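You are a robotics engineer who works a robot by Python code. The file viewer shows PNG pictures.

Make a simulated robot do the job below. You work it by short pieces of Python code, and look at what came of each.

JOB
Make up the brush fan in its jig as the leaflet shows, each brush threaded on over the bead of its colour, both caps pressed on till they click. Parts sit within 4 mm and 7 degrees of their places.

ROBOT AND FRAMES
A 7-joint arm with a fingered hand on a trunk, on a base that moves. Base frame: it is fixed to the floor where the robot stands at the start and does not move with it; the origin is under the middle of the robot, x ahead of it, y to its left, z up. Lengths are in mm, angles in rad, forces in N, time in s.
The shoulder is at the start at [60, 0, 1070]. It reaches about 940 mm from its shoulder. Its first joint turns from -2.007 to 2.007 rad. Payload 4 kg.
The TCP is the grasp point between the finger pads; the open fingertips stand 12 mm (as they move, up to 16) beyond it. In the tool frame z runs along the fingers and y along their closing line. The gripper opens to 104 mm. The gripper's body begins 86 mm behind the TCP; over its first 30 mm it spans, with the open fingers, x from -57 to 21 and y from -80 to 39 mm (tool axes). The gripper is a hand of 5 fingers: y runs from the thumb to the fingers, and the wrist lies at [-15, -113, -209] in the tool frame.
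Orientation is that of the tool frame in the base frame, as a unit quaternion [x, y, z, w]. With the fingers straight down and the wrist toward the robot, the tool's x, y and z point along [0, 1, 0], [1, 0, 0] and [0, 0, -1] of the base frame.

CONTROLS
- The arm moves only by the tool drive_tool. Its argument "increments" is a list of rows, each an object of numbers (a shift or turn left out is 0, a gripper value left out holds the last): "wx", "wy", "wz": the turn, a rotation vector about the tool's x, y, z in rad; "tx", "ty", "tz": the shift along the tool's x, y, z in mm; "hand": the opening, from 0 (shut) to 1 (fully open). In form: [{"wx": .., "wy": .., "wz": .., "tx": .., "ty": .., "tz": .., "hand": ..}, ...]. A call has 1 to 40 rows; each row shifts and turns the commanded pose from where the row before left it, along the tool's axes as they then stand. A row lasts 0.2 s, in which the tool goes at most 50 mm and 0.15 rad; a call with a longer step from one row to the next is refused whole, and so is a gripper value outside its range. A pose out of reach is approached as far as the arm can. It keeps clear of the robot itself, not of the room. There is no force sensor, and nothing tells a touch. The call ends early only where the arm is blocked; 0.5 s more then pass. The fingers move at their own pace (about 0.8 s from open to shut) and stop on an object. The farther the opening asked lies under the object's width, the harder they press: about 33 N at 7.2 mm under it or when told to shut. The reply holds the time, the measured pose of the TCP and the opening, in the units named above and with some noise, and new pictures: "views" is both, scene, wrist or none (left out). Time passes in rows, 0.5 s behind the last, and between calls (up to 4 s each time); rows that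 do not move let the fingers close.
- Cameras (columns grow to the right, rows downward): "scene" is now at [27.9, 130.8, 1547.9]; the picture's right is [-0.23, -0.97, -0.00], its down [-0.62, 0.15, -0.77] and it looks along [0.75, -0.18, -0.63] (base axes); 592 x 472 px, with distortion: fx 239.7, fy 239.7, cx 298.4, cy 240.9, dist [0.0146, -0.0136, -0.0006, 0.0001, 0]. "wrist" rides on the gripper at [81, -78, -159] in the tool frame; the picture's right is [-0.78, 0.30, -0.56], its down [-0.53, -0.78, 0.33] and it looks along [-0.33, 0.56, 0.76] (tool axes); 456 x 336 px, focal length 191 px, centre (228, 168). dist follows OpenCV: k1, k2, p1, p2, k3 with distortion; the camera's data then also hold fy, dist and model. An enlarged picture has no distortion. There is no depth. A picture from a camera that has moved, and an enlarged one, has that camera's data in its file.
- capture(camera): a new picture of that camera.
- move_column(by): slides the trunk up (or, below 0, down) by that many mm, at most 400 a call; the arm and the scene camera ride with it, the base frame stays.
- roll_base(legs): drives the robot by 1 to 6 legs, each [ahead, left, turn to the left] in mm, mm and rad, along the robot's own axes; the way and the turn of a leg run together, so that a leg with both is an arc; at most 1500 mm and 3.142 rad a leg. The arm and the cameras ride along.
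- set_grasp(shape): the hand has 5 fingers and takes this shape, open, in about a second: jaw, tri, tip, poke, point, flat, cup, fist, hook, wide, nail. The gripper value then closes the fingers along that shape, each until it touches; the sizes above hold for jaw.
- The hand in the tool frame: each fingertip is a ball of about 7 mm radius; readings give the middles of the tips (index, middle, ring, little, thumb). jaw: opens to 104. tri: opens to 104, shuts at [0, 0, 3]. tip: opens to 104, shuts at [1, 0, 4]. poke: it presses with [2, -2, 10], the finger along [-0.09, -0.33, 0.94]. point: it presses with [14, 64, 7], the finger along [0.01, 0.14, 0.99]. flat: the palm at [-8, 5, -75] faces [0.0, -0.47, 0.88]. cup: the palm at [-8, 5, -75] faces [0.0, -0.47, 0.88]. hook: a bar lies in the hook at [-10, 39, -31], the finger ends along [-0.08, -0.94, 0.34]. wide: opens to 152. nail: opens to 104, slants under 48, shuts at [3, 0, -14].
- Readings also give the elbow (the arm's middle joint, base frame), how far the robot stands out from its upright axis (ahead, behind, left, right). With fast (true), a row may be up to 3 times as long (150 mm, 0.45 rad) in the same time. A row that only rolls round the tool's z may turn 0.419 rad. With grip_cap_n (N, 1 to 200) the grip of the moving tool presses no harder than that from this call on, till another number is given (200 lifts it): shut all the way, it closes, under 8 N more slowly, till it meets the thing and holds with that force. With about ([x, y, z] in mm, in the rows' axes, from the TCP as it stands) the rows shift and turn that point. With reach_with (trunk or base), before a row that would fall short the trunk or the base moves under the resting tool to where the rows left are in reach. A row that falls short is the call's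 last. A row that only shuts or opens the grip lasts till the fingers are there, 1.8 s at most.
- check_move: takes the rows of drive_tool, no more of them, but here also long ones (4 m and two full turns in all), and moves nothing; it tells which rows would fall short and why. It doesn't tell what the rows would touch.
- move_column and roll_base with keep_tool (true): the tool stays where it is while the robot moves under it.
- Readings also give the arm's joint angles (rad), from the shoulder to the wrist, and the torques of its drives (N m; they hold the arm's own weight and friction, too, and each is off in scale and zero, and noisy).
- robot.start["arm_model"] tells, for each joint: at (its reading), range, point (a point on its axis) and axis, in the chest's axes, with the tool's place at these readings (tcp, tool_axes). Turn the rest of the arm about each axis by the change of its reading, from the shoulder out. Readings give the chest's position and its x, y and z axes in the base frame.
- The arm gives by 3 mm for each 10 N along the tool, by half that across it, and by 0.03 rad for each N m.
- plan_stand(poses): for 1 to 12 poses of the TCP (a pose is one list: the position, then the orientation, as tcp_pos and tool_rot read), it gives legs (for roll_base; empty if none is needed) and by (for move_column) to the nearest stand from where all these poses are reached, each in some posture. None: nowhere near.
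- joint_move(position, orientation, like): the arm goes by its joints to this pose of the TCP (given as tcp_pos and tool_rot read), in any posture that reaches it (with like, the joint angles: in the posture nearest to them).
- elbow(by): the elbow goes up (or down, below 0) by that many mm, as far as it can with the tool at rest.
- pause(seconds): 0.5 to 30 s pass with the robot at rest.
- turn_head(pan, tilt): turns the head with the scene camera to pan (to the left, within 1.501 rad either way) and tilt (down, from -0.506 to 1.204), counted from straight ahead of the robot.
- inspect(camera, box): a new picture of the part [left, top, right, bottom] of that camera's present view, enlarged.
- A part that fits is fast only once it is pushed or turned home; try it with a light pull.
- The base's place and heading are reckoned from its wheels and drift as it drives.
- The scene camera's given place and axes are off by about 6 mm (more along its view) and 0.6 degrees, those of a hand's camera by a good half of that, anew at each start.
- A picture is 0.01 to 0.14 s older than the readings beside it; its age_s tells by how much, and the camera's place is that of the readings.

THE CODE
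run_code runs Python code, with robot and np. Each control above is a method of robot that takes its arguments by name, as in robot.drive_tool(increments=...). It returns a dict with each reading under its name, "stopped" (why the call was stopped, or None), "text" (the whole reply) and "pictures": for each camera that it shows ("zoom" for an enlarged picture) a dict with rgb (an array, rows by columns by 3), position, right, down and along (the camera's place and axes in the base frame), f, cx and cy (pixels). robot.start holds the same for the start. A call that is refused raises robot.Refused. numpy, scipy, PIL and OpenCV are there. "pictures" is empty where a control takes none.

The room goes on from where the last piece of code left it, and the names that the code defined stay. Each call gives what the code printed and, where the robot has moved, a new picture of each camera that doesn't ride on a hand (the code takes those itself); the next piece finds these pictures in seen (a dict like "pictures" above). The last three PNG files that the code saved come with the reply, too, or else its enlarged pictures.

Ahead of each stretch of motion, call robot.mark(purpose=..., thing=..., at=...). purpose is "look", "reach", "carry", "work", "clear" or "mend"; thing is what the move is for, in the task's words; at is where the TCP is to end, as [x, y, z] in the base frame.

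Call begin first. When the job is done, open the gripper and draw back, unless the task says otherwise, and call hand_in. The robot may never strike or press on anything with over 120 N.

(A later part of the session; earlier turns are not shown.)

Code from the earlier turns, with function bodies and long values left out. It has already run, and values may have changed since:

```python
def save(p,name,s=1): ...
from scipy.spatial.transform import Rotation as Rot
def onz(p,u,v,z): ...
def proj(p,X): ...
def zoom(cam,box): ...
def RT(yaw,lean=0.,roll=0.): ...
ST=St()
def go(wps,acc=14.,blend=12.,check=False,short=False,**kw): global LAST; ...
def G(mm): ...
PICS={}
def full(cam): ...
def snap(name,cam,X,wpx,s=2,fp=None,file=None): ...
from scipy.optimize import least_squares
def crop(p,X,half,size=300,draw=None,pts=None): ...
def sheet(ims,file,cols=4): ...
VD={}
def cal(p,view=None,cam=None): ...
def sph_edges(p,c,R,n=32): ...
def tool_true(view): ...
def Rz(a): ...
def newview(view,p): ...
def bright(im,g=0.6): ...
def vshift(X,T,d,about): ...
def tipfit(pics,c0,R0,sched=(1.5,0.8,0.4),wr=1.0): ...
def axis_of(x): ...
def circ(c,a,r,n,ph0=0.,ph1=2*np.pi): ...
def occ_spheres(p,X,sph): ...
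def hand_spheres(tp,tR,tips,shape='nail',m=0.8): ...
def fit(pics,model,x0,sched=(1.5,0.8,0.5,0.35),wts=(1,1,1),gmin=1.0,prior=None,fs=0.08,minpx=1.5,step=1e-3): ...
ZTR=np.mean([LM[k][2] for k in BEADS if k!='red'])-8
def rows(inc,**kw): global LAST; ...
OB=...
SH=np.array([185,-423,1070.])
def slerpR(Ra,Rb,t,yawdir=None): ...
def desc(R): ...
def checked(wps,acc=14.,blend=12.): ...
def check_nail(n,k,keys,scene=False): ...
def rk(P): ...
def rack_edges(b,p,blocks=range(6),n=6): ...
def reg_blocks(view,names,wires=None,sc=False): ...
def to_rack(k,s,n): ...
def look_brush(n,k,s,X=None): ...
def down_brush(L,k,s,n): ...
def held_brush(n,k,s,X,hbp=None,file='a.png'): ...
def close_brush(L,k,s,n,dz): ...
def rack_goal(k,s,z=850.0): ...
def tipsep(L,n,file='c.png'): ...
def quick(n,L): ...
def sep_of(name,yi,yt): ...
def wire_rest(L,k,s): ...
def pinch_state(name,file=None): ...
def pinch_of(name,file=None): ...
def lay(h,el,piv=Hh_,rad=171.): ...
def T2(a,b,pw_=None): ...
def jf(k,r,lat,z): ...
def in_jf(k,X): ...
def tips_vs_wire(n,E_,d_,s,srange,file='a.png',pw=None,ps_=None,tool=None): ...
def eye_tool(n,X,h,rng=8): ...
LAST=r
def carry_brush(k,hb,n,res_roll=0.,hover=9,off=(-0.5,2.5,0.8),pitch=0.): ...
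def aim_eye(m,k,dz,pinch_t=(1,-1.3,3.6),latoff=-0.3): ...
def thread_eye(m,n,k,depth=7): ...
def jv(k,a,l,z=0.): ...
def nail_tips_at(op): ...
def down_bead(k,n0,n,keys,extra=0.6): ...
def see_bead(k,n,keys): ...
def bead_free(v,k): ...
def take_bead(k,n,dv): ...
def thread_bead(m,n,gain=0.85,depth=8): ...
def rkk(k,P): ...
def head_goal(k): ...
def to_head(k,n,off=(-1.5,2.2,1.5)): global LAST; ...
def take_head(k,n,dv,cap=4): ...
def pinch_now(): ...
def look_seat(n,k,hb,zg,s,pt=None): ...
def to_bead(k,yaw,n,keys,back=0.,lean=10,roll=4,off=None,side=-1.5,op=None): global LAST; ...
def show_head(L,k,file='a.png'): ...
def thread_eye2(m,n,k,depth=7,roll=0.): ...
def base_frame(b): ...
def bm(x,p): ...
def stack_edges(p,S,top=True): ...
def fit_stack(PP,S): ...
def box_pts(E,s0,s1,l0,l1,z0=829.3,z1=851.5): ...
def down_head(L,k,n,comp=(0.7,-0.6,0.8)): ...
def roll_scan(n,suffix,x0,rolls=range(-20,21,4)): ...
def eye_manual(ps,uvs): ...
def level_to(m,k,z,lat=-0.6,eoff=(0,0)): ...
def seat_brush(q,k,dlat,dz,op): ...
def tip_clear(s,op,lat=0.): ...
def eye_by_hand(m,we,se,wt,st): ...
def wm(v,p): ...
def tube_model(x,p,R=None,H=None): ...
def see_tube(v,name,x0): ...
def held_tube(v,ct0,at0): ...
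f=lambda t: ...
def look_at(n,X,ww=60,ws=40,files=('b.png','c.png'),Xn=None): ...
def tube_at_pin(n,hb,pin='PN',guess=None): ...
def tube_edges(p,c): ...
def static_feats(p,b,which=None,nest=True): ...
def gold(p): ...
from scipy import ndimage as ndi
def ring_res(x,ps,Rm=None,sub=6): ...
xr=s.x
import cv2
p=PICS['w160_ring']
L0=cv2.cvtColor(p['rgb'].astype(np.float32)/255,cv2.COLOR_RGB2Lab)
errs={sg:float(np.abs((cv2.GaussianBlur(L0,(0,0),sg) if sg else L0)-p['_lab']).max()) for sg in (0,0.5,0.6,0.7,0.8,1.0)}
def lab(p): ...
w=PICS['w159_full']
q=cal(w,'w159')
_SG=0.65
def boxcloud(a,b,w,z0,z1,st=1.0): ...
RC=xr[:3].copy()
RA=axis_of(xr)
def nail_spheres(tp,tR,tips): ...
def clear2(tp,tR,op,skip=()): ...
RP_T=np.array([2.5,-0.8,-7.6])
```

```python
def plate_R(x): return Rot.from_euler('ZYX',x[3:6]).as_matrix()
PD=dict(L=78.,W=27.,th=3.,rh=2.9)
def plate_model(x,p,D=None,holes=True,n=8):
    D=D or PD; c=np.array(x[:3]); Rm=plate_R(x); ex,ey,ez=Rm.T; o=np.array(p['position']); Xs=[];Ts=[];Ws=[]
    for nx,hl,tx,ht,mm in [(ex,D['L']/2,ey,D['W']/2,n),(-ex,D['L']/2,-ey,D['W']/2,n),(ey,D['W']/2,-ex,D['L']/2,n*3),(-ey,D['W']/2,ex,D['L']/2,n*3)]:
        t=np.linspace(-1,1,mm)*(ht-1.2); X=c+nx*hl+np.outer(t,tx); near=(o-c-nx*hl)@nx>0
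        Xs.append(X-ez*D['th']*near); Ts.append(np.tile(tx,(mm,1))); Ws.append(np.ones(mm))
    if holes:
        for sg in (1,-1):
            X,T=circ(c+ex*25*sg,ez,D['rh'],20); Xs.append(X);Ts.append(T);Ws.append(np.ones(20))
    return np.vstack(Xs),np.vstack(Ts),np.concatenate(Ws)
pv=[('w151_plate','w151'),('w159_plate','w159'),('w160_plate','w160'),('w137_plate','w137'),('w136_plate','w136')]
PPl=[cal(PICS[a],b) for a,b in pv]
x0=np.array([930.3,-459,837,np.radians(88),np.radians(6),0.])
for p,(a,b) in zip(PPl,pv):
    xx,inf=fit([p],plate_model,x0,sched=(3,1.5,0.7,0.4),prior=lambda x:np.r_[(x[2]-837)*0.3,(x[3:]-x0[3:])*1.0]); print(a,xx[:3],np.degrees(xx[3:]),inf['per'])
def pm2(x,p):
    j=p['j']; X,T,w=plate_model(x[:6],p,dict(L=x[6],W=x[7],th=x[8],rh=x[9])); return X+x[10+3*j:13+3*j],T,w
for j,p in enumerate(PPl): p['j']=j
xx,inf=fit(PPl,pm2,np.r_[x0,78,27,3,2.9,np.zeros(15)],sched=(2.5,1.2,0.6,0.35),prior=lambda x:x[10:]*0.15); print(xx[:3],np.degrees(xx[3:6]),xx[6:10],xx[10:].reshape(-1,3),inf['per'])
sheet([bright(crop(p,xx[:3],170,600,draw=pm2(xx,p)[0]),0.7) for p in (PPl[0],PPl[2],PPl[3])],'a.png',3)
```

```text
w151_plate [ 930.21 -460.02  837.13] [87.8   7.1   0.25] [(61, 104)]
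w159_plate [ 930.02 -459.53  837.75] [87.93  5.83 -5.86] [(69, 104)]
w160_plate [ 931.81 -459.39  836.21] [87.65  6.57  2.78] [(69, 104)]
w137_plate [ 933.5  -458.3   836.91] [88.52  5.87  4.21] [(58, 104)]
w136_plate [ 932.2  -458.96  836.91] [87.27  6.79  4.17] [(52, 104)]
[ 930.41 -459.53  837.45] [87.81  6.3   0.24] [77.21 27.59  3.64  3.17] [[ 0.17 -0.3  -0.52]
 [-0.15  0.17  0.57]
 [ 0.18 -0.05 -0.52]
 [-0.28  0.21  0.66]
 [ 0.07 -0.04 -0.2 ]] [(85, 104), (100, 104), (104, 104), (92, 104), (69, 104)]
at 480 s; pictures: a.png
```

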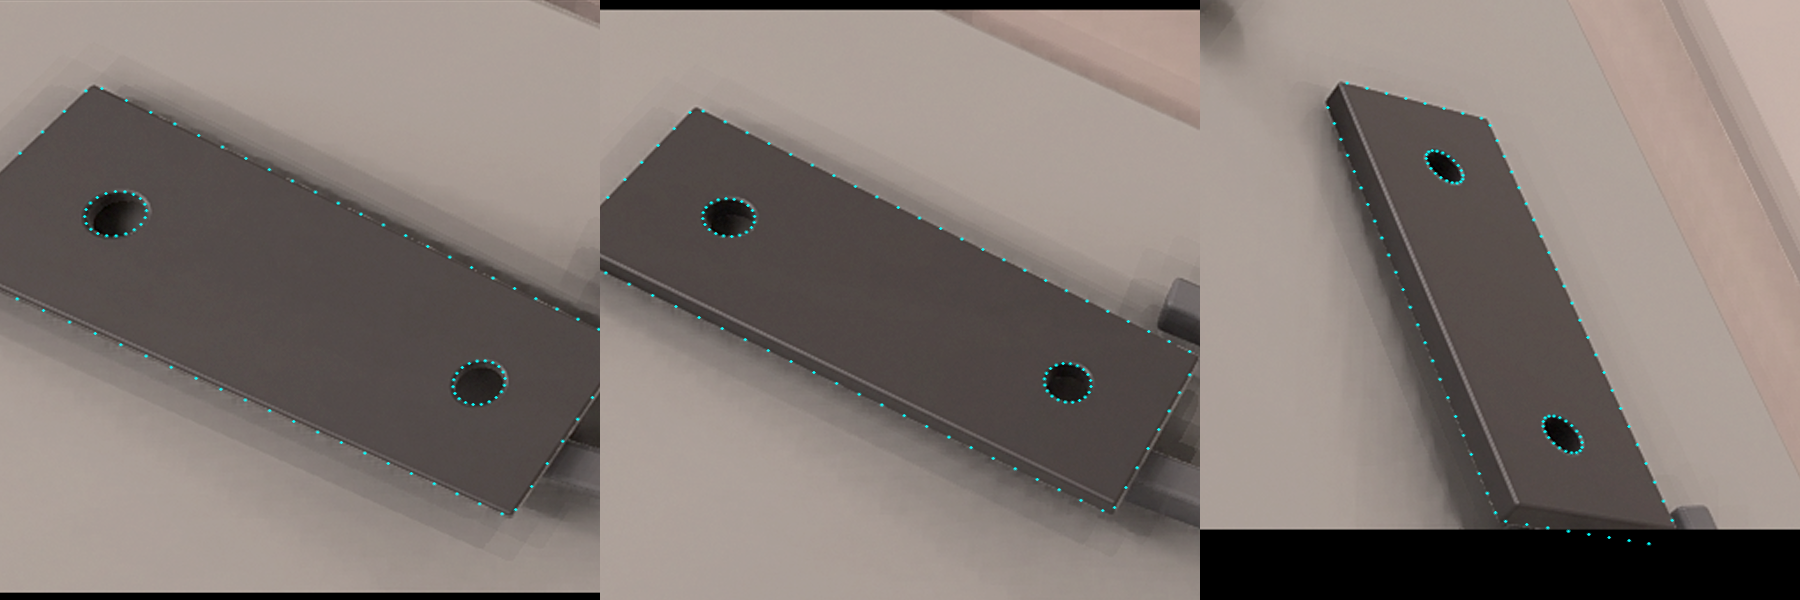

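```python
PLX=xx[:6].copy(); PD=dict(L=xx[6],W=xx[7],th=xx[8],rh=xx[9])
def reg_plate(view,names,sph=()):
    VD[view]=np.zeros(6); ps=[cal(PICS[n_],view) for n_ in names]; about=PLX[:3]
    def md(d,p): X,T,w=plate_model(PLX,p); X,T=vshift(X,T,d,about); return X,T,w*~occ_spheres(p,X,list(sph))
    d,inf=fit(ps,md,np.zeros(6),sched=(2.5,1.2,0.6,0.35),gmin=0.6,prior=lambda d:np.r_[d[:3]/1.0*0.08,d[3:]/1.5*0.08])
    Rw=Rot.from_rotvec(d[3:6]*1e-3).as_matrix(); back=lambda X:(X-about-d[:3])@Rw+about
    def fix(p):
        q=dict(p); q.update(position=back(p['position']),right=Rw.T@p['right'],down=Rw.T@p['down'],along=Rw.T@p['along']); return q
    tp,tR=tool_true(view); tp,tR=back(tp),Rw.T@tR; print('reg',d.round(2),inf['per'],'tool-cmd',tp-ST.p); return tp,tR,fix
def ring_mask(p,X=None,rad=17):
    mk=gold(p)
    if X is not None:
        u,v=proj(p,X); sc=p['f']/((X-p['position'])@p['along']); yy,xx_=np.mgrid[:mk.shape[0],:mk.shape[1]]; mk=mk&(np.hypot(xx_-u,yy-v)<rad*sc*1.25)
    p['_mk']=ndi.binary_opening(mk,iterations=1); return p
RP_T=np.array([2.5,-0.8,-8.7]); Ro=RT(23,0,-3); g=RC-Ro@RP_T
print(np.linalg.norm(g+Ro@[-15,-113,-209]-SH),[clear2(g,Ro,op,skip=('ring',)) for op in (28,19)])
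off=np.array([1.2,6.0,-4.5]); hov=g-off+[0,0,24]; R0=ST.R.copy(); p0=ST.p.copy(); f=lambda t:(p0*(1-t)+hov*t)[:2]
wps=[dict(p=p0+[0,0,32],v=16.),dict(p=np.r_[f(0.08),955],R=slerpR(R0,Ro,0.08),hand=G(28)),dict(p=np.r_[f(0.5),962],R=slerpR(R0,Ro,0.6)),dict(p=np.r_[f(0.93),900],R=slerpR(R0,Ro,0.98)),dict(p=hov,R=Ro,v=25.)]
ok=checked(wps+[dict(p=g-off)],blend=8)
```

```text
691.3635358345705 [('rail2', 0.9, 0.8), ('rail2', 1.5, 1.0)]
20 rows: every row is in reach
at 480 s; pictures: scene
```

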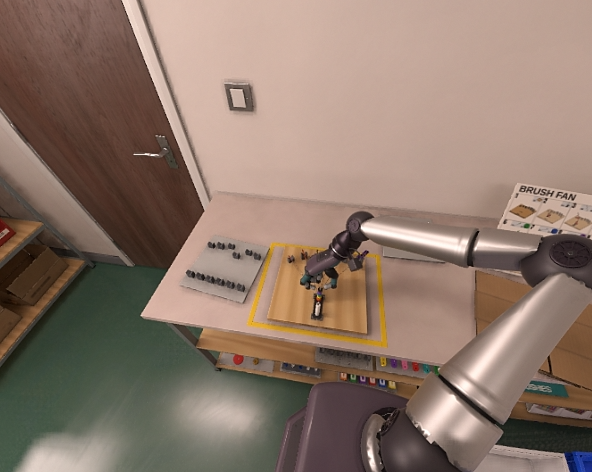

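```python
robot.mark(purpose='reach',thing='gold ring',at=[round(float(v),1) for v in g]); go(wps,blend=8)
def see_ring(n,z=0.):
    v='w%d'%n; fw=full('wrist'); a=snap(v+'_g','wrist',RC+[0,0,z],80,fp=fw,file='b.png'); newview(v,a); snap(v+'_p','wrist',PLX[:3],130,fp=fw)
    b=snap('s%d_g'%n,'scene',RC+[0,0,z],45,file='c.png',s=1.5); newview('s%d'%n,b)
    tp,tR,fix=reg_plate(v,[v+'_p']); q=ring_mask(fix(cal(a,v)),RC+[0,0,z])
    s=least_squares(lambda y:ring_res(np.r_[y,RC[2]+z,xr[3:]],[q],sub=3),RC[:2]); X=np.r_[s.x,RC[2]+z]
    s2=least_squares(lambda y:ring_res(np.r_[y,xr[5]],[q],sub=3),np.r_[X,xr[3:5]])
    print('ring',X,'in tool',tR.T@(X-tp),'free',s2.x[:3],np.degrees(np.arctan(s2.x[3:])),tR.T@(s2.x[:3]-tp),LAST['fingertips'][0],LAST['fingertips'][4])
    return dict(X=X,tp=tp,tR=tR,q=q,fix=fix,free=s2.x)
r_=see_ring(165)
```

```text
t 484.7 tcp [ 961.  -532.6  849.5] err [ 0.96  6.96 -4.85] rot err(mrad) [ 0.  8. 12.] gap 27.2 stopped None
   tips [2.2, 20.2, -13.6] [1.8, -22.1, -15.2] q [0.384, 1.491, 0.89, 0.316, -0.454, 0.885, -0.723] chest [125.2, -424.2, 1068.2]
reg [-0.38  0.74 -0.06  0.85  0.23 -0.66] [(100, 104)] tool-cmd [ 1.45  7.03 -4.58]
ring [ 959.3 -531.7  834.5] in tool [ 1.65 -2.39 15.18] free [ 957.85 -531.18  836.77] [  3.67 -21.14] [ 2.7  -3.4  12.86] [2.2, 20.2, -13.6] [1.8, -22.1, -15.2]
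at 485 s; pictures: scene, b.png, c.png
```

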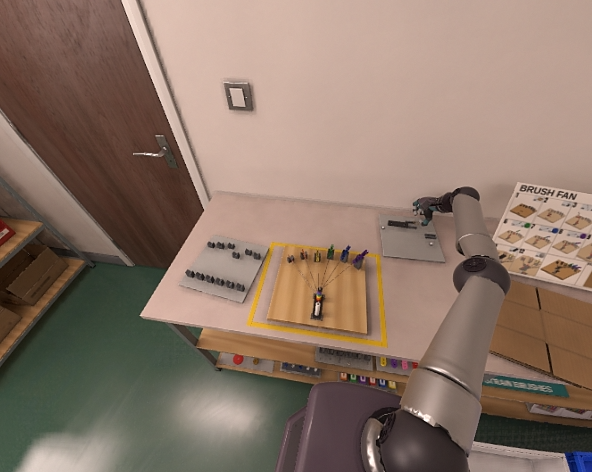

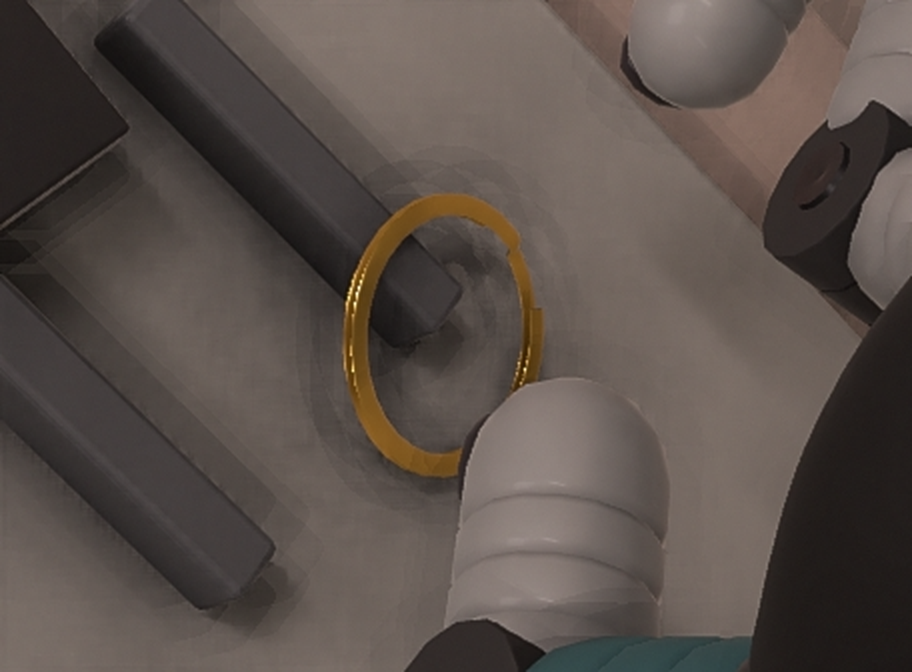

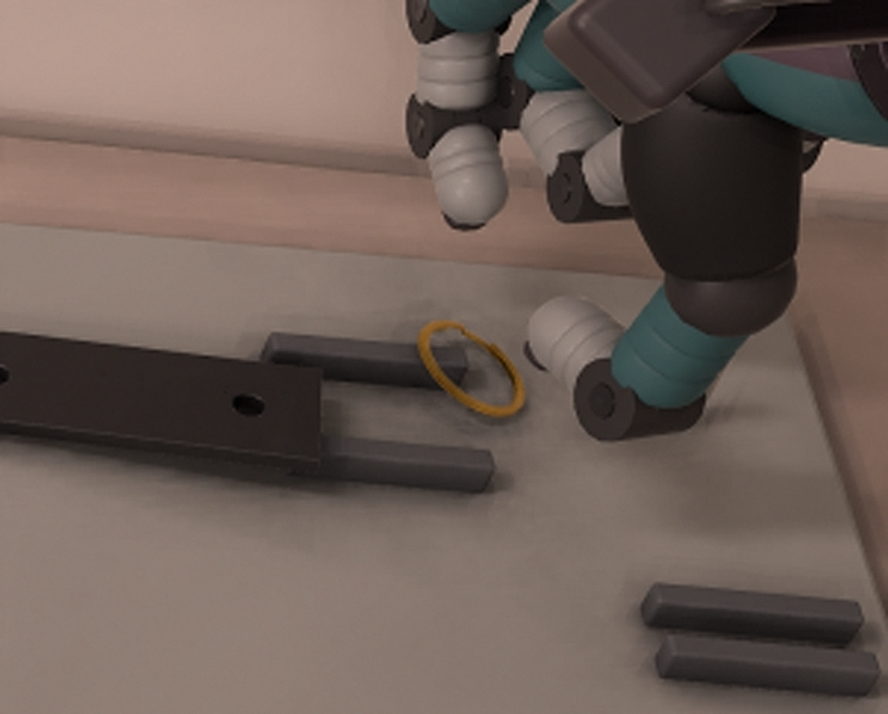

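```python
def scene_on_tray(n):
    v='s%d'%n; VD[v]=np.zeros(6); q=cal(PICS[v+'_g'],v); ring_mask(q,RC)
    s=least_squares(lambda y:ring_res(np.r_[RC+y[0]*q['right']+y[1]*q['down'],xr[3:]],[q],sub=1),[0,0.]); d=s.x[0]*q['right']+s.x[1]*q['down']; q['position']=q['position']-d; print('scene shift',d.round(2)); return q
def tips3d(ps,tp,tR):
    ft=np.array(LAST['fingertips']); out=[]
    for j,ax,R0,th in ((0,[0.2,-0.85,0.5],6.75,-0.3),(4,[0,0.9,0.4],7.75,-0.1)):
        for p in ps: p['_ax']=tR@np.array(ax); p['_th']=th
        x,inf,md=tipfit(ps,tp+tR@ft[j],R0,sched=(2.5,1.2,0.5),wr=1.0); print('tip',x.round(2),'in tool',tR.T@(x[:3]-tp),inf['per']); out.append(x[:3])
    return out
qs=scene_on_tray(165); qw=r_['fix'](cal(snap('w165_t','wrist',r_['tp']+r_['tR']@[2,0,-14],90),'w165'))
tt=tips3d([qw,qs],r_['tp'],r_['tR'])
sheet([crop(p,(tt[0]+tt[1])/2,h,600,draw=np.vstack([sph_edges(p,c,R_,40)[0] for c,R_ in zip(tt,(6.75,7.75))])) for p,h in ((qw,160),(qs,130))],'a.png',2)
```

```text
scene shift [-0.03 -0.05 -0.04]
tip [ 980.45 -522.67  863.37    6.82] in tool [  1.44  21.93 -12.59] [(22, 29), (25, 29)]
tip [ 940.57 -539.44  864.09    7.65] in tool [  2.05 -21.25 -15.32] [(22, 26), (16, 26)]
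at 485 s; pictures: a.png
```

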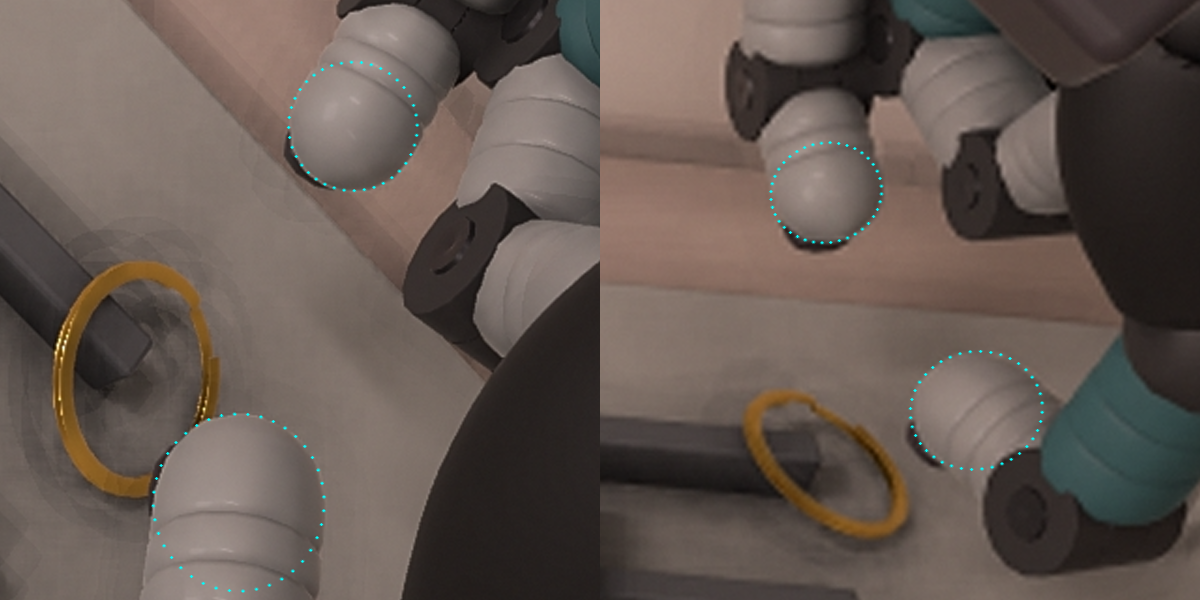

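```python
RP_T=np.array([2.3,-0.5,-8.4]); Rn=RT(24,0,-5); Rt=Rn@ST.R.T@r_['tR']; pc=ST.p+(np.array([959.2,-531.7,834.5+1.0])-Rt@RP_T)-r_['tp']
print(clear2(RC-Rt@RP_T,Rt,28,skip=('ring',)))
go([dict(p=pc+[0,0,10],R=Rn,v=8.),dict(p=pc,v=4.)],blend=2)
r_=see_ring(166)
qs=scene_on_tray(166); qw=r_['fix'](cal(snap('w166_t','wrist',r_['tp']+r_['tR']@[2,0,-14],90),'w166'))
tt=tips3d([qw,qs],r_['tp'],r_['tR'])
sheet([crop(p,(tt[0]+tt[1])/2,h,600,draw=np.vstack([sph_edges(p,c,R_,40)[0] for c,R_ in zip(tt,(6.75,7.75))])) for p,h in ((qw,160),(qs,130))],'a.png',2)
```

```text
('rail2', 1.3, -0.2)
t 486.0 tcp [ 959.1 -534.5  826.7] err [-0.68  5.83 -5.05] rot err(mrad) [ 5. 10.  5.] gap 27.2 stopped None
   tips [2.2, 20.2, -13.6] [1.8, -22.1, -15.2] q [0.421, 1.515, 0.911, 0.372, -0.433, 0.815, -0.77] chest [125.2, -424.2, 1068.2]
reg [-0.46  0.37 -0.7   1.16  0.27 -0.59] [(102, 104)] tool-cmd [ 0.06  5.96 -3.89]
ring [ 959.34 -531.85  834.5 ] in tool [ 2.54  1.1  -6.55] free [ 957.64 -531.39  836.63] [  3.33 -20.54] [ 3.66 -0.09 -8.78] [2.2, 20.2, -13.6] [1.8, -22.1, -15.2]
scene shift [-0.03  0.13  0.01]
tip [ 977.88 -524.56  842.68    6.86] in tool [  1.61  21.59 -13.13] [(24, 29), (26, 28)]
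tip [ 939.08 -542.08  840.82    7.81] in tool [  1.55 -21.   -14.67] [(25, 26), (24, 26)]
at 486 s; pictures: scene, b.png, c.png, a.png
```

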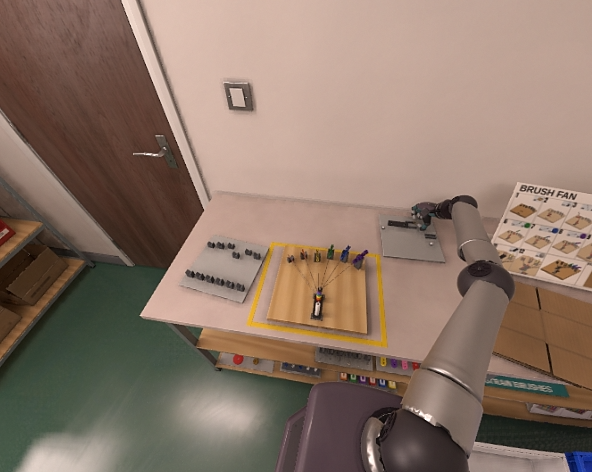

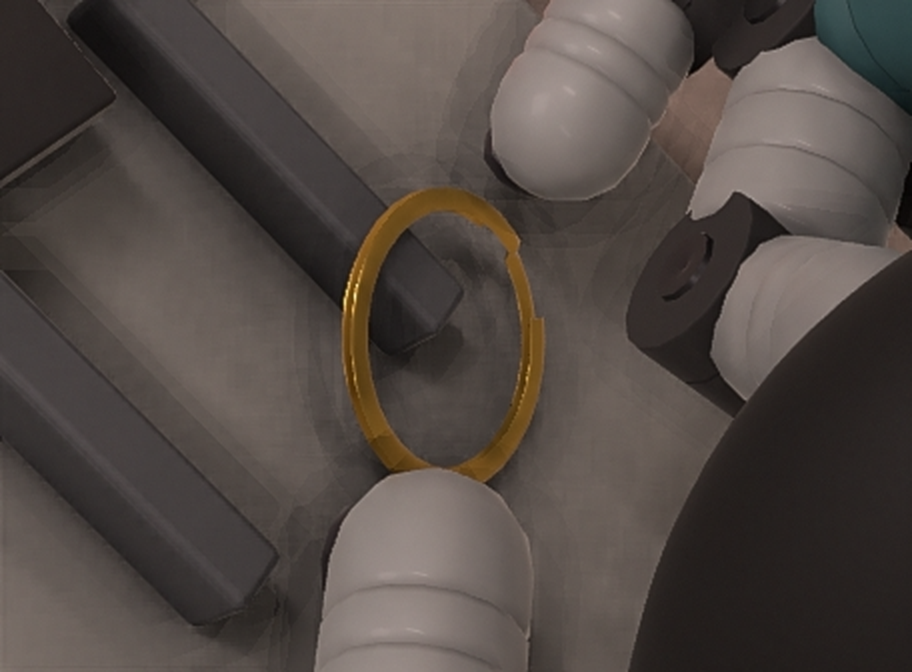

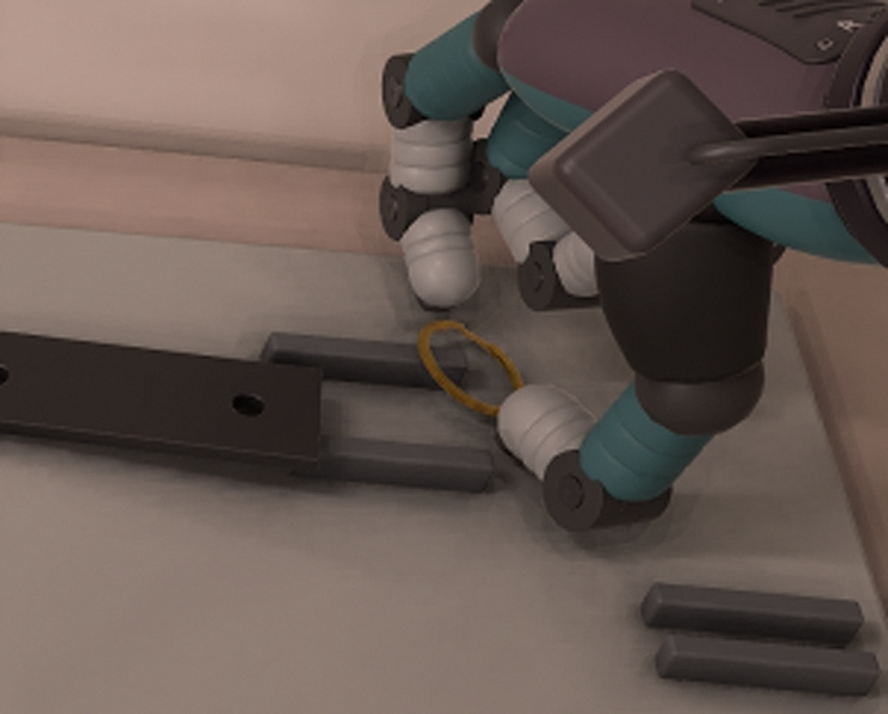

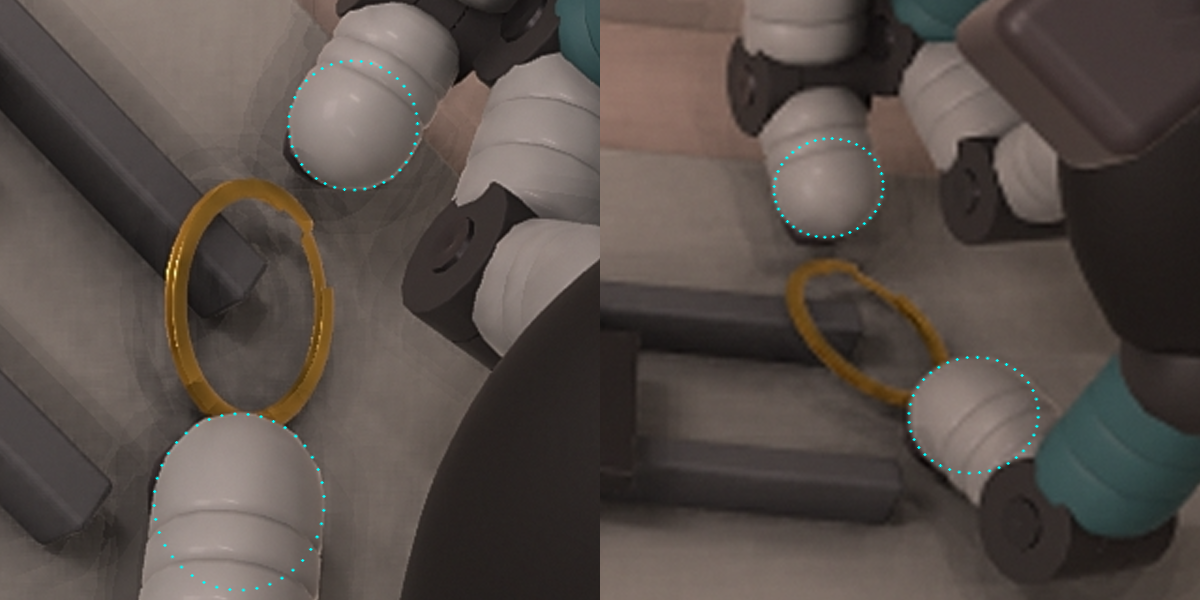

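```python
rows([dict(tx=0.5,ty=1.3,tz=1.6),dict(hand=0.0)],grip_cap_n=5)
robot.mark(purpose='carry',thing='gold ring',at=[459.5,-220.0,842.0])
go(dict(p=ST.p+[0,0,14],v=6.))
fw=full('wrist'); a=snap('w167_g','wrist',RC+[0,0,14],70,fp=fw,file='b.png'); newview('w167',a); snap('w167_p','wrist',PLX[:3],130,fp=fw)
b=snap('s167_g','scene',RC+[0,0,10],45,file='c.png',s=1.5); newview('s167',b)
```

```text
t 487.5 tcp [ 962.2 -532.2  827.4] err [ 1.31  7.09 -2.87] rot err(mrad) [ 5. 10.  5.] gap 17.5 stopped None
   tips [3.3, 15.5, -13.0] [3.1, -18.2, -14.6] q [0.405, 1.525, 0.911, 0.34, -0.431, 0.827, -0.777] chest [124.9, -424.2, 1068.2]
[[3.3, 15.5, -13.0], [-7.7, -3.3, -53.0], [-24.6, -7.2, -60.9], [-35.5, -7.1, -66.7], [3.1, -18.2, -14.6]]
t 488.8 tcp [ 961.9 -532.6  840.1] err [ 1.01  6.69 -4.17] rot err(mrad) [ 2. 10.  5.] gap 0.0 stopped None
   tips [5.0, 5.5, -12.9] [3.9, -10.1, -15.1] q [0.41, 1.499, 0.906, 0.358, -0.429, 0.836, -0.761] chest [125.2, -424.2, 1068.2]
at 489 s; pictures: scene, b.png, c.png
```

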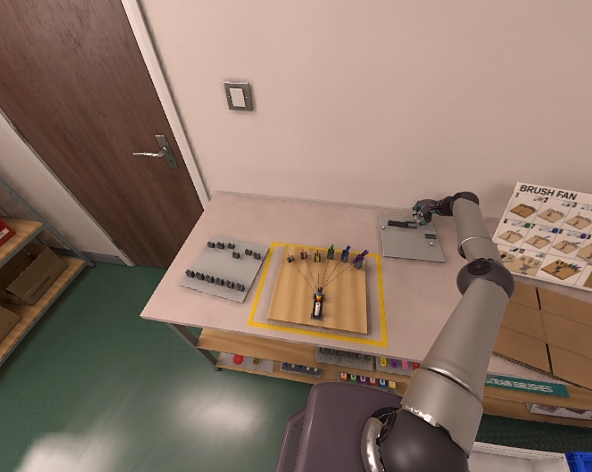

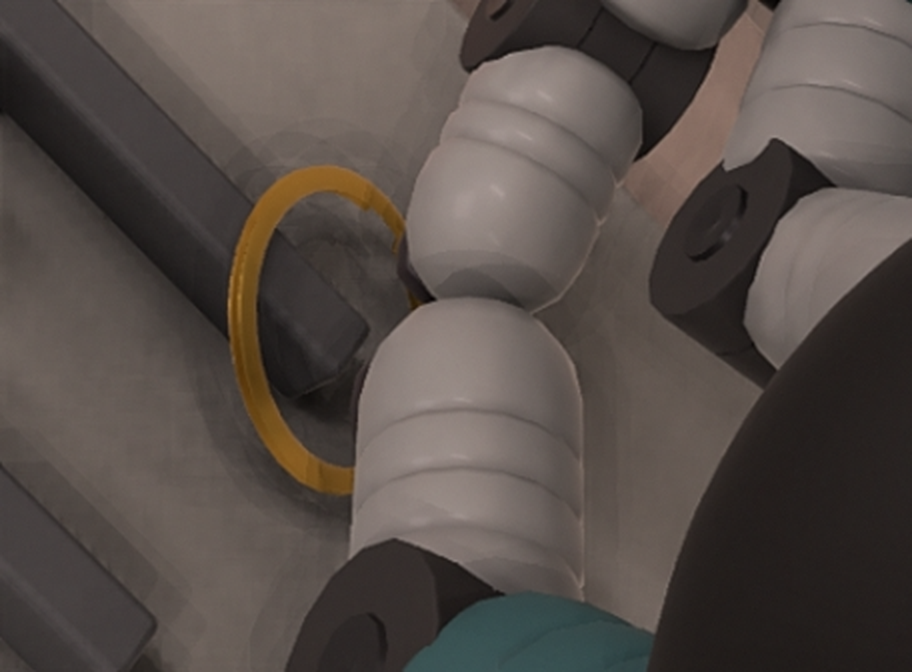

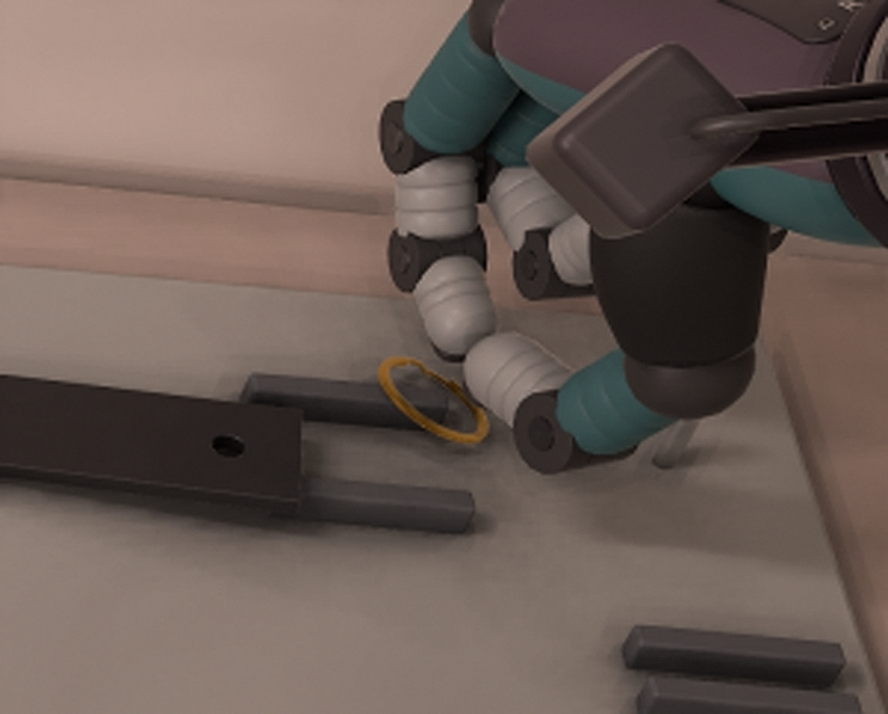

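```python
tp,tR,fix=reg_plate('w167',['w167_p']); qw=ring_mask(fix(cal(PICS['w167_g'],'w167')),RC,20)
VD['s167']=np.zeros(6); qs=cal(PICS['s167_g'],'s167')
def scene_by_plate(q):
    def md(d,p): X,T,w=plate_model(PLX,p); return X+d[0]*p['right']+d[1]*p['down'],T,w
    d,inf=fit([q],md,[0,0.],sched=(2,1,0.5),gmin=0.6); q=dict(q); q['position']=q['position']-d[0]*q['right']-d[1]*q['down']; print('scene shift',d,inf['per']); return q
print('check on the old view'); scene_by_plate(cal(PICS['s166_g'],'s166'))
qs=ring_mask(scene_by_plate(qs),RC,20)
s=least_squares(lambda y:ring_res(np.r_[y,xr[5]],[qw,qs],sub=2),np.r_[RC+[0,2,0],xr[3:5]]); x2=np.r_[s.x,xr[5]]; print(x2,np.degrees(np.arctan(x2[3:5])),np.sqrt((s.fun**2).mean()))
sheet([crop(p,x2[:3],h,600,draw=circ(x2[:3],axis_of(x2),x2[5],60)[0]) for p,h in ((qw,120),(qs,70))],'a.png',2)
print(tp,desc(tR))
```

```text
reg [-0.58  0.5   0.53  0.47 -0.06  0.45] [(101, 104)] tool-cmd [ 1.04  6.42 -4.12]
check on the old view
scene shift [0.01 0.11] [(61, 104)]
scene shift [0.28 0.4 ] [(52, 104)]
[ 961.73 -528.18  833.88    0.18   -0.35   11.71] [ 10.1  -19.17] 0.6239097650235839
[ 961.93 -532.87  840.15] (24.261098556775714, array([ 0.25, -4.57, -0.02]))
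at 489 s; pictures: a.png
```

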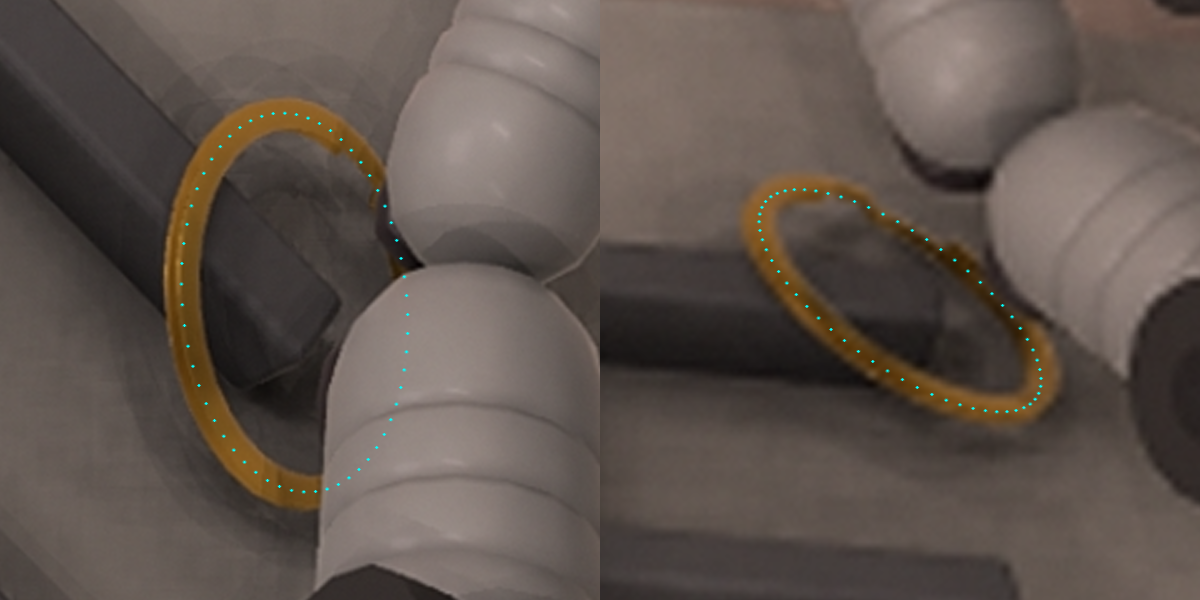

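```python
fs=full('scene'); save(fs,'a.png',2)
q=cal(fs,cam='scene')
for nm,(u,v,z) in dict(tl=(141,317,820),tm=(378,351,820),tr=(470,366,820)).items(): print(nm,onz(q,u,v,z))
z=zoom('scene',[150,300,450,472]); save(z,'b.png',2)
print(robot.start['text'][:1500])
```

```text
tl [317.24 309.74 820.  ]
tm [ 406.64 -409.72  820.  ]
tr [ 432.01 -654.02  820.  ]
clock: 0.0
tcp_pos: [245.6, -470.6, 1145.4]
tool_rot: [0.707, 0.707, 0.0, 0.0]
finger_gap: 103.6
shape: jaw
fingertips: [[6.3, 58.9, 3.3], [-10.7, 59.2, 3.9], [-28.2, 59.9, 0.1], [-42.6, 56.7, -18.1], [-0.1, -59.0, 2.1]]
joint angles: [1.529, 0.422, 0.155, 1.251, 0.581, 1.379, -1.478]
joint torques: [0.19, -10.84, 0.86, -7.53, 0.98, 0.04, 0.05]
elbow: [67.1, -143.3, 1391.1]
trunk travel left (down, up): [-650.0, 340.0]
robot x, y, heading: [0.5, 1.4, -0.001]
stands out: [321.0, 276.0, 276.0, 534.0]
chest position: [0.4, -0.7, 1070.3]
chest axes: [[1.0, 0.0, -0.0003], [0.0, 1.0, 0.0009], [0.0003, -0.0009, 1.0]]
head pan, tilt: [-0.232, 0.686]
at 489 s; pictures: a.png, b.png
```

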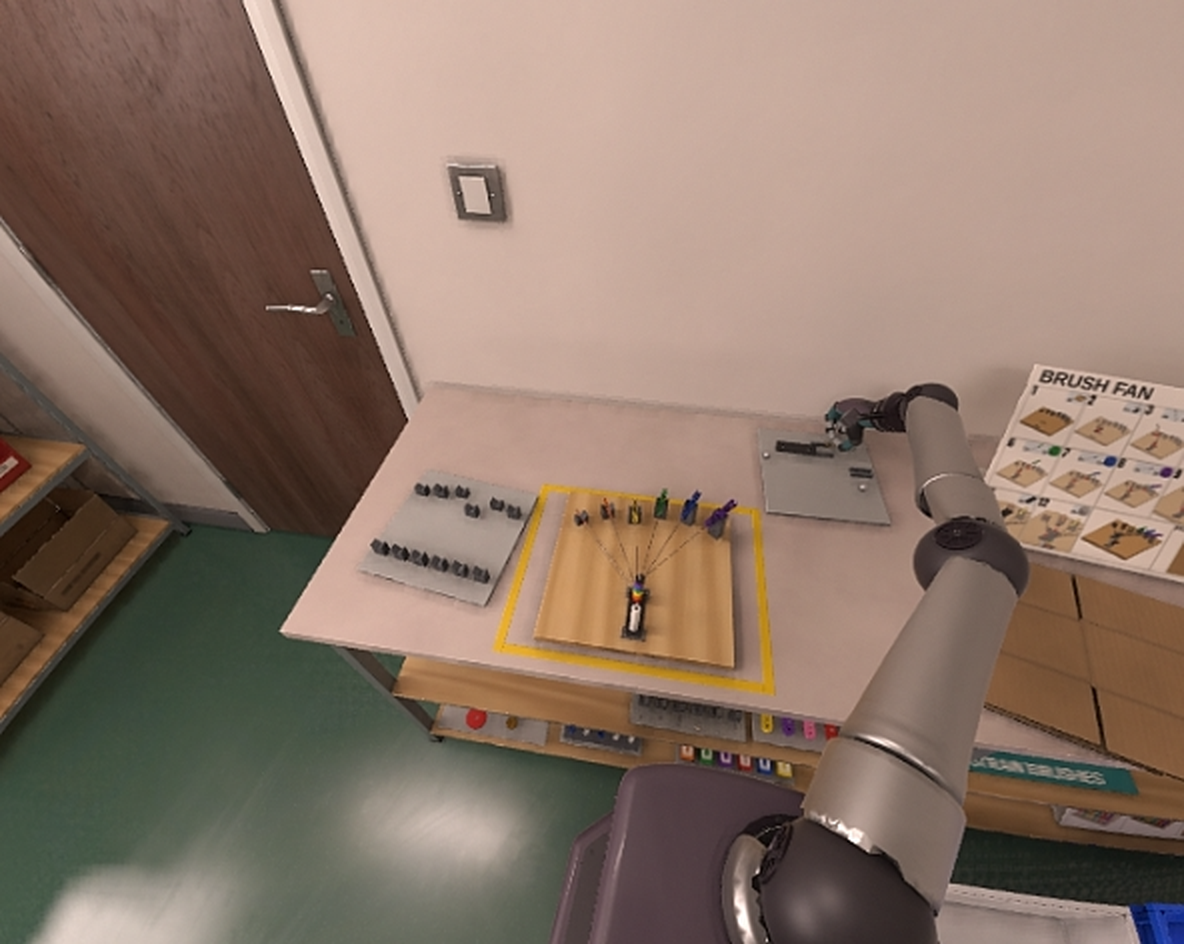

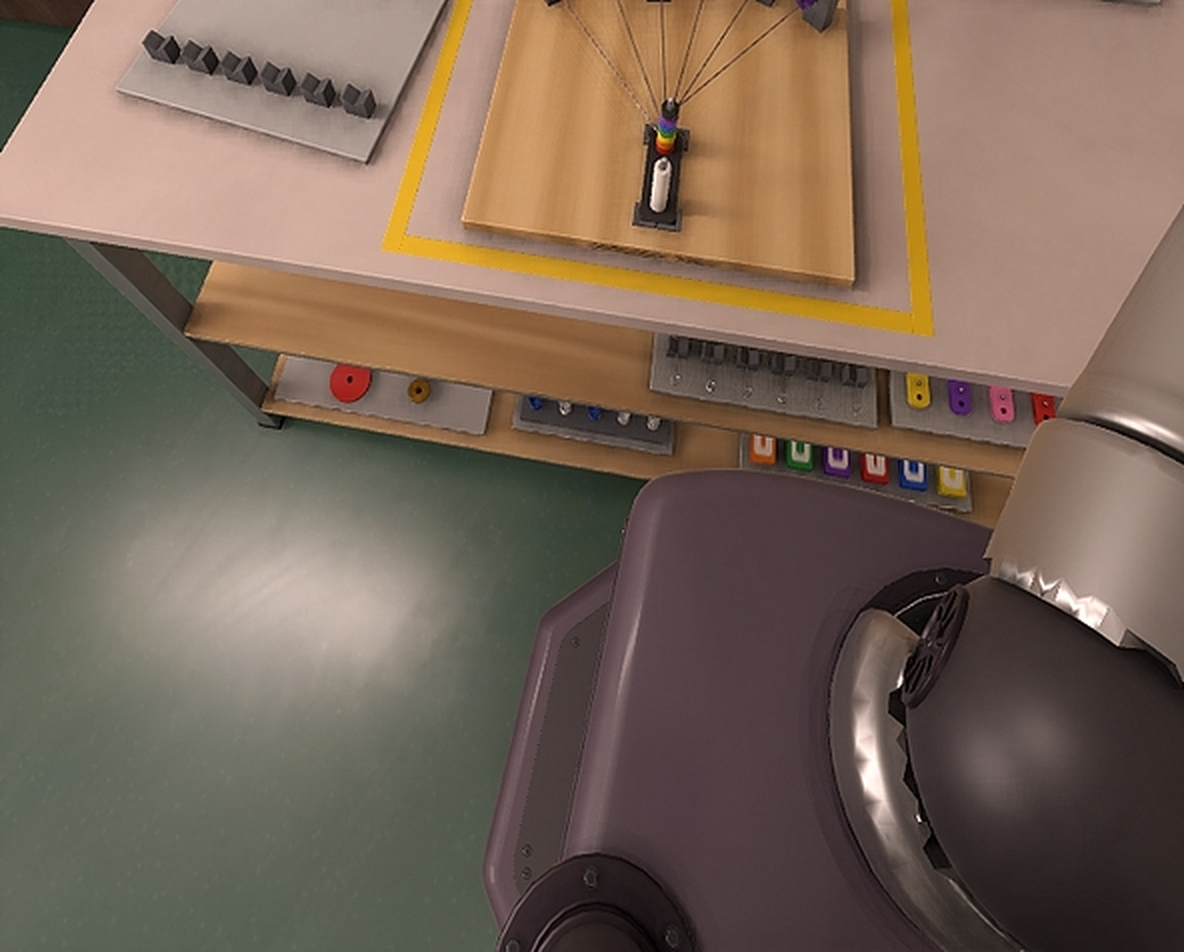

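```python
RC=np.array([961.7,-528.1,834.0]); xr=np.r_[RC,x2[3:5],11.71]; RA=axis_of(xr)
def nail_low(Ro,g,op):
    ti,tt_=nail_tips_at(op); return (g+Ro@np.array([2.5,ti[1]-3,-4.9]))[2]-ZTR,(g+Ro@np.array([2.0,tt_[1]+3,-5.4]))[2]-ZTR
for yaw in (24,27,30,33):
  for lean in (-8,-4,0):
    for roll in (-1,-3,-5):
        Ro=RT(yaw,lean,roll); g=RC-Ro@RP_T; g[2]-=min(nail_low(Ro,g,19))+0.3; d=np.linalg.norm(g+Ro@[-15,-113,-209]-SH); c=[clear2(g,Ro,op,skip=('ring',)) for op in (27,19)]
        e=np.array([np.cos(np.radians(yaw)),np.sin(np.radians(yaw)),0]); sl=-(RA[:2]@e[:2])/RA[2]*11.7
        if d<700: print(yaw,lean,roll,round(d),c,np.round(nail_low(Ro,g,19),1),'rim',np.round([RC[2]-ZTR+sl,RC[2]-ZTR-sl],1))
```

```text
24 -8 -1 683 [('rail2', -1.7, -0.5), ('rail2', -1.4, -0.5)] [-0.3 -0.2] rim [4.5 5. ]
24 -8 -3 678 [('rail2', -1.7, -0.9), ('rail2', -1.5, -0.7)] [ 0.6 -0.3] rim [4.5 5. ]
24 -8 -5 673 [('rail2', -1.7, -1.7), ('rail2', -1.6, -1.3)] [ 1.5 -0.3] rim [4.5 5. ]
24 -4 -1 691 [('rail2', -1.2, -0.2), ('rail2', -0.9, -0.1)] [-0.3 -0.3] rim [4.5 5. ]
24 -4 -3 686 [('rail2', -1.3, -0.6), ('rail2', -1.1, -0.4)] [ 0.6 -0.3] rim [4.5 5. ]
24 -4 -5 681 [('rail2', -1.3, -1.7), ('rail2', -1.2, -1.3)] [ 1.6 -0.3] rim [4.5 5. ]
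24 0 -1 699 [('rail2', -0.8, 0.1), ('rail2', -0.5, 0.1)] [-0.3 -0.3] rim [4.5 5. ]
24 0 -3 694 [('rail2', -0.9, -0.7), ('rail2', -0.7, -0.5)] [ 0.7 -0.3] rim [4.5 5. ]
24 0 -5 689 [('rail2', -1.0, -1.8), ('rail2', -0.9, -1.4)] [ 1.6 -0.3] rim [4.5 5. ]
27 -8 -1 686 [('rail2', -0.4, -0.5), ('rail2', -0.2, -0.5)] [-0.3 -0.2] rim [4.7 4.7]
27 -8 -3 681 [('rail2', -0.4, -0.9), ('rail2', -0.3, -0.7)] [ 0.6 -0.3] rim [4.7 4.7]
27 -8 -5 677 [('rail2', -0.4, -1.7), ('rail2', -0.3, -1.3)] [ 1.5 -0.3] rim [4.7 4.7]
27 -4 -1 695 [('rail2', 0.0, -0.2), ('rail2', 0.3, -0.1)] [-0.3 -0.3] rim [4.7 4.7]
27 -4 -3 690 [('rail2', -0.0, -0.6), ('rail2', 0.2, -0.4)] [ 0.6 -0.3] rim [4.7 4.7]
27 -4 -5 685 [('rail2', -0.1, -1.7), ('rail2', 0.1, -1.3)] [ 1.6 -0.3] rim [4.7 4.7]
27 0 -3 699 [('rail2', 0.3, -0.7), ('rail2', 0.6, -0.5)] [ 0.7 -0.3] rim [4.7 4.7]
27 0 -5 694 [('rail2', 0.2, -1.8), ('rail2', 0.5, -1.4)] [ 1.6 -0.3] rim [4.7 4.7]
30 -8 -1 690 [('rail2', 0.9, -0.5), ('rail2', 1.1, -0.5)] [-0.3 -0.2] rim [4.9 4.5]
30 -8 -3 685 [('rail2', 0.8, -0.9), ('rail2', 1.0, -0.7)] [ 0.6 -0.3] rim [4.9 4.5]
30 -8 -5 681 [('rail2', 0.9, -1.7), ('rail2', 1.0, -1.3)] [ 1.5 -0.3] rim [4.9 4.5]
30 -4 -1 699 [('rail2', 1.3, -0.2), ('rail2', 1.6, -0.1)] [-0.3 -0.3] rim [4.9 4.5]
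30 -4 -3 695 [('rail2', 1.2, -0.6), ('rail2', 1.5, -0.4)] [ 0.6 -0.3] rim [4.9 4.5]
30 -4 -5 690 [('rail2', 1.2, -1.7), ('rail2', 1.4, -1.3)] [ 1.6 -0.3] rim [4.9 4.5]
30 0 -5 700 [('rail2', 1.5, -1.8), ('rail2', 1.8, -1.4)] [ 1.6 -0.3] rim [4.9 4.5]
33 -8 -1 693 [('rail2', 2.1, -0.5), ('rail2', 2.4, -0.5)] [-0.3 -0.2] rim [5.2 4.2]
33 -8 -3 689 [('rail2', 2.1, -0.9), ('rail2', 2.4, -0.7)] [ 0.6 -0.3] rim [5.2 4.2]
33 -8 -5 685 [('rail2', 2.2, -1.7), ('rail2', 2.4, -1.3)] [ 1.5 -0.3] rim [5.2 4.2]
33 -4 -3 699 [('rail2', 2.5, -0.6), ('rail2', 2.8, -0.4)] [ 0.6 -0.3] rim [5.2 4.2]
33 -4 -5 695 [('rail2', 2.5, -1.7), ('rail2', 2.8, -1.3)] [ 1.6 -0.3] rim [5.2 4.2]
at 489 s; pictures: none, as the robot has not moved
```

```python
Rn=RT(28.5,-4,-3); Rt=Rn@ST.R.T@tR; g=RC-Rt@np.array([2.3,-0.3,-8.4]); g[2]-=min(nail_low(Rt,g,27)); print(desc(Rt),g,nail_low(Rt,g,27))
pc=ST.p+g-tp+[0,0,2.5]
wps=[dict(p=ST.p+[0.5,1.5,2.0],R=slerpR(ST.R,Rn,0.4),hand=G(27),v=2.),dict(p=pc+[0,0,9],R=Rn,v=2.),dict(p=pc,v=4.)]
if checked(wps+[dict(p=pc-[0,0,4])],blend=1):
    robot.mark(purpose='mend',thing='gold ring',at=[round(float(v),1) for v in g]); go(wps,blend=1)
    def see_ring2(n):
        r_=see_ring(n); qs=ring_mask(scene_by_plate(cal(PICS['s%d_g'%n],'s%d'%n)),RC,20); qw=r_['fix'](cal(snap('w%d_t'%n,'wrist',r_['tp']+r_['tR']@[2,0,-14],90),'w%d'%n))
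        tt=tips3d([qw,qs],r_['tp'],r_['tR']); print('tips over the tray',tt[0][2]-ZTR,tt[1][2]-ZTR,'ring from the middle of the tips (tool)',r_['tR'].T@(r_['X']-(tt[0]+tt[1])/2))
        sheet([crop(p,(tt[0]+tt[1])/2,h,600,draw=np.vstack([sph_edges(p,c,R_,40)[0] for c,R_ in zip(tt,(6.75,7.75))]+[circ(r_['X'],RA,11.7,40)[0]])) for p,h in ((qw,160),(qs,130))],'a.png',2); r_['tt']=tt; return r_
    r_=see_ring2(168)
```

```text
(28.939376275941388, array([-3.75, -2.54,  0.17])) [ 963.66 -530.27  824.84] (np.float64(1.0641898205258258), np.float64(0.0))
21 rows: every row is in reach
t 493.4 tcp [ 963.8 -528.8  827.9] err [ 1.18  7.88 -3.55] rot err(mrad) [ 1.  9. 10.] gap 26.9 stopped None
   tips [1.6, 20.7, -13.7] [3.6, -21.8, -14.7] q [0.367, 1.531, 0.895, 0.29, -0.445, 0.867, -0.86] chest [125.3, -424.1, 1068.2]
reg [-0.58 -0.21 -0.13  0.76  1.31  0.25] [(99, 104)] tool-cmd [ 1.03  6.72 -3.91]
ring [ 961.64 -528.12  834.  ] in tool [ 2.13 -0.53 -6.65] free [ 957.37 -527.04  838.99] [ 11.79 -19.38] [  4.8   -3.49 -11.99] [1.6, 20.7, -13.7] [3.6, -21.8, -14.7]
scene shift [0.1  0.16] [(68, 104)]
tip [ 979.94 -517.22  841.96    6.85] in tool [  2.24  21.12 -13.59] [(26, 29), (25, 28)]
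tip [ 942.79 -537.59  841.58    7.76] in tool [  2.47 -21.21 -15.3 ] [(24, 25), (23, 25)]
tips over the tray 12.671336854145466 12.299372748584688 ring from the middle of the tips (tool) [-0.22 -0.48  7.79]
at 493 s; pictures: scene, b.png, c.png, a.png
```

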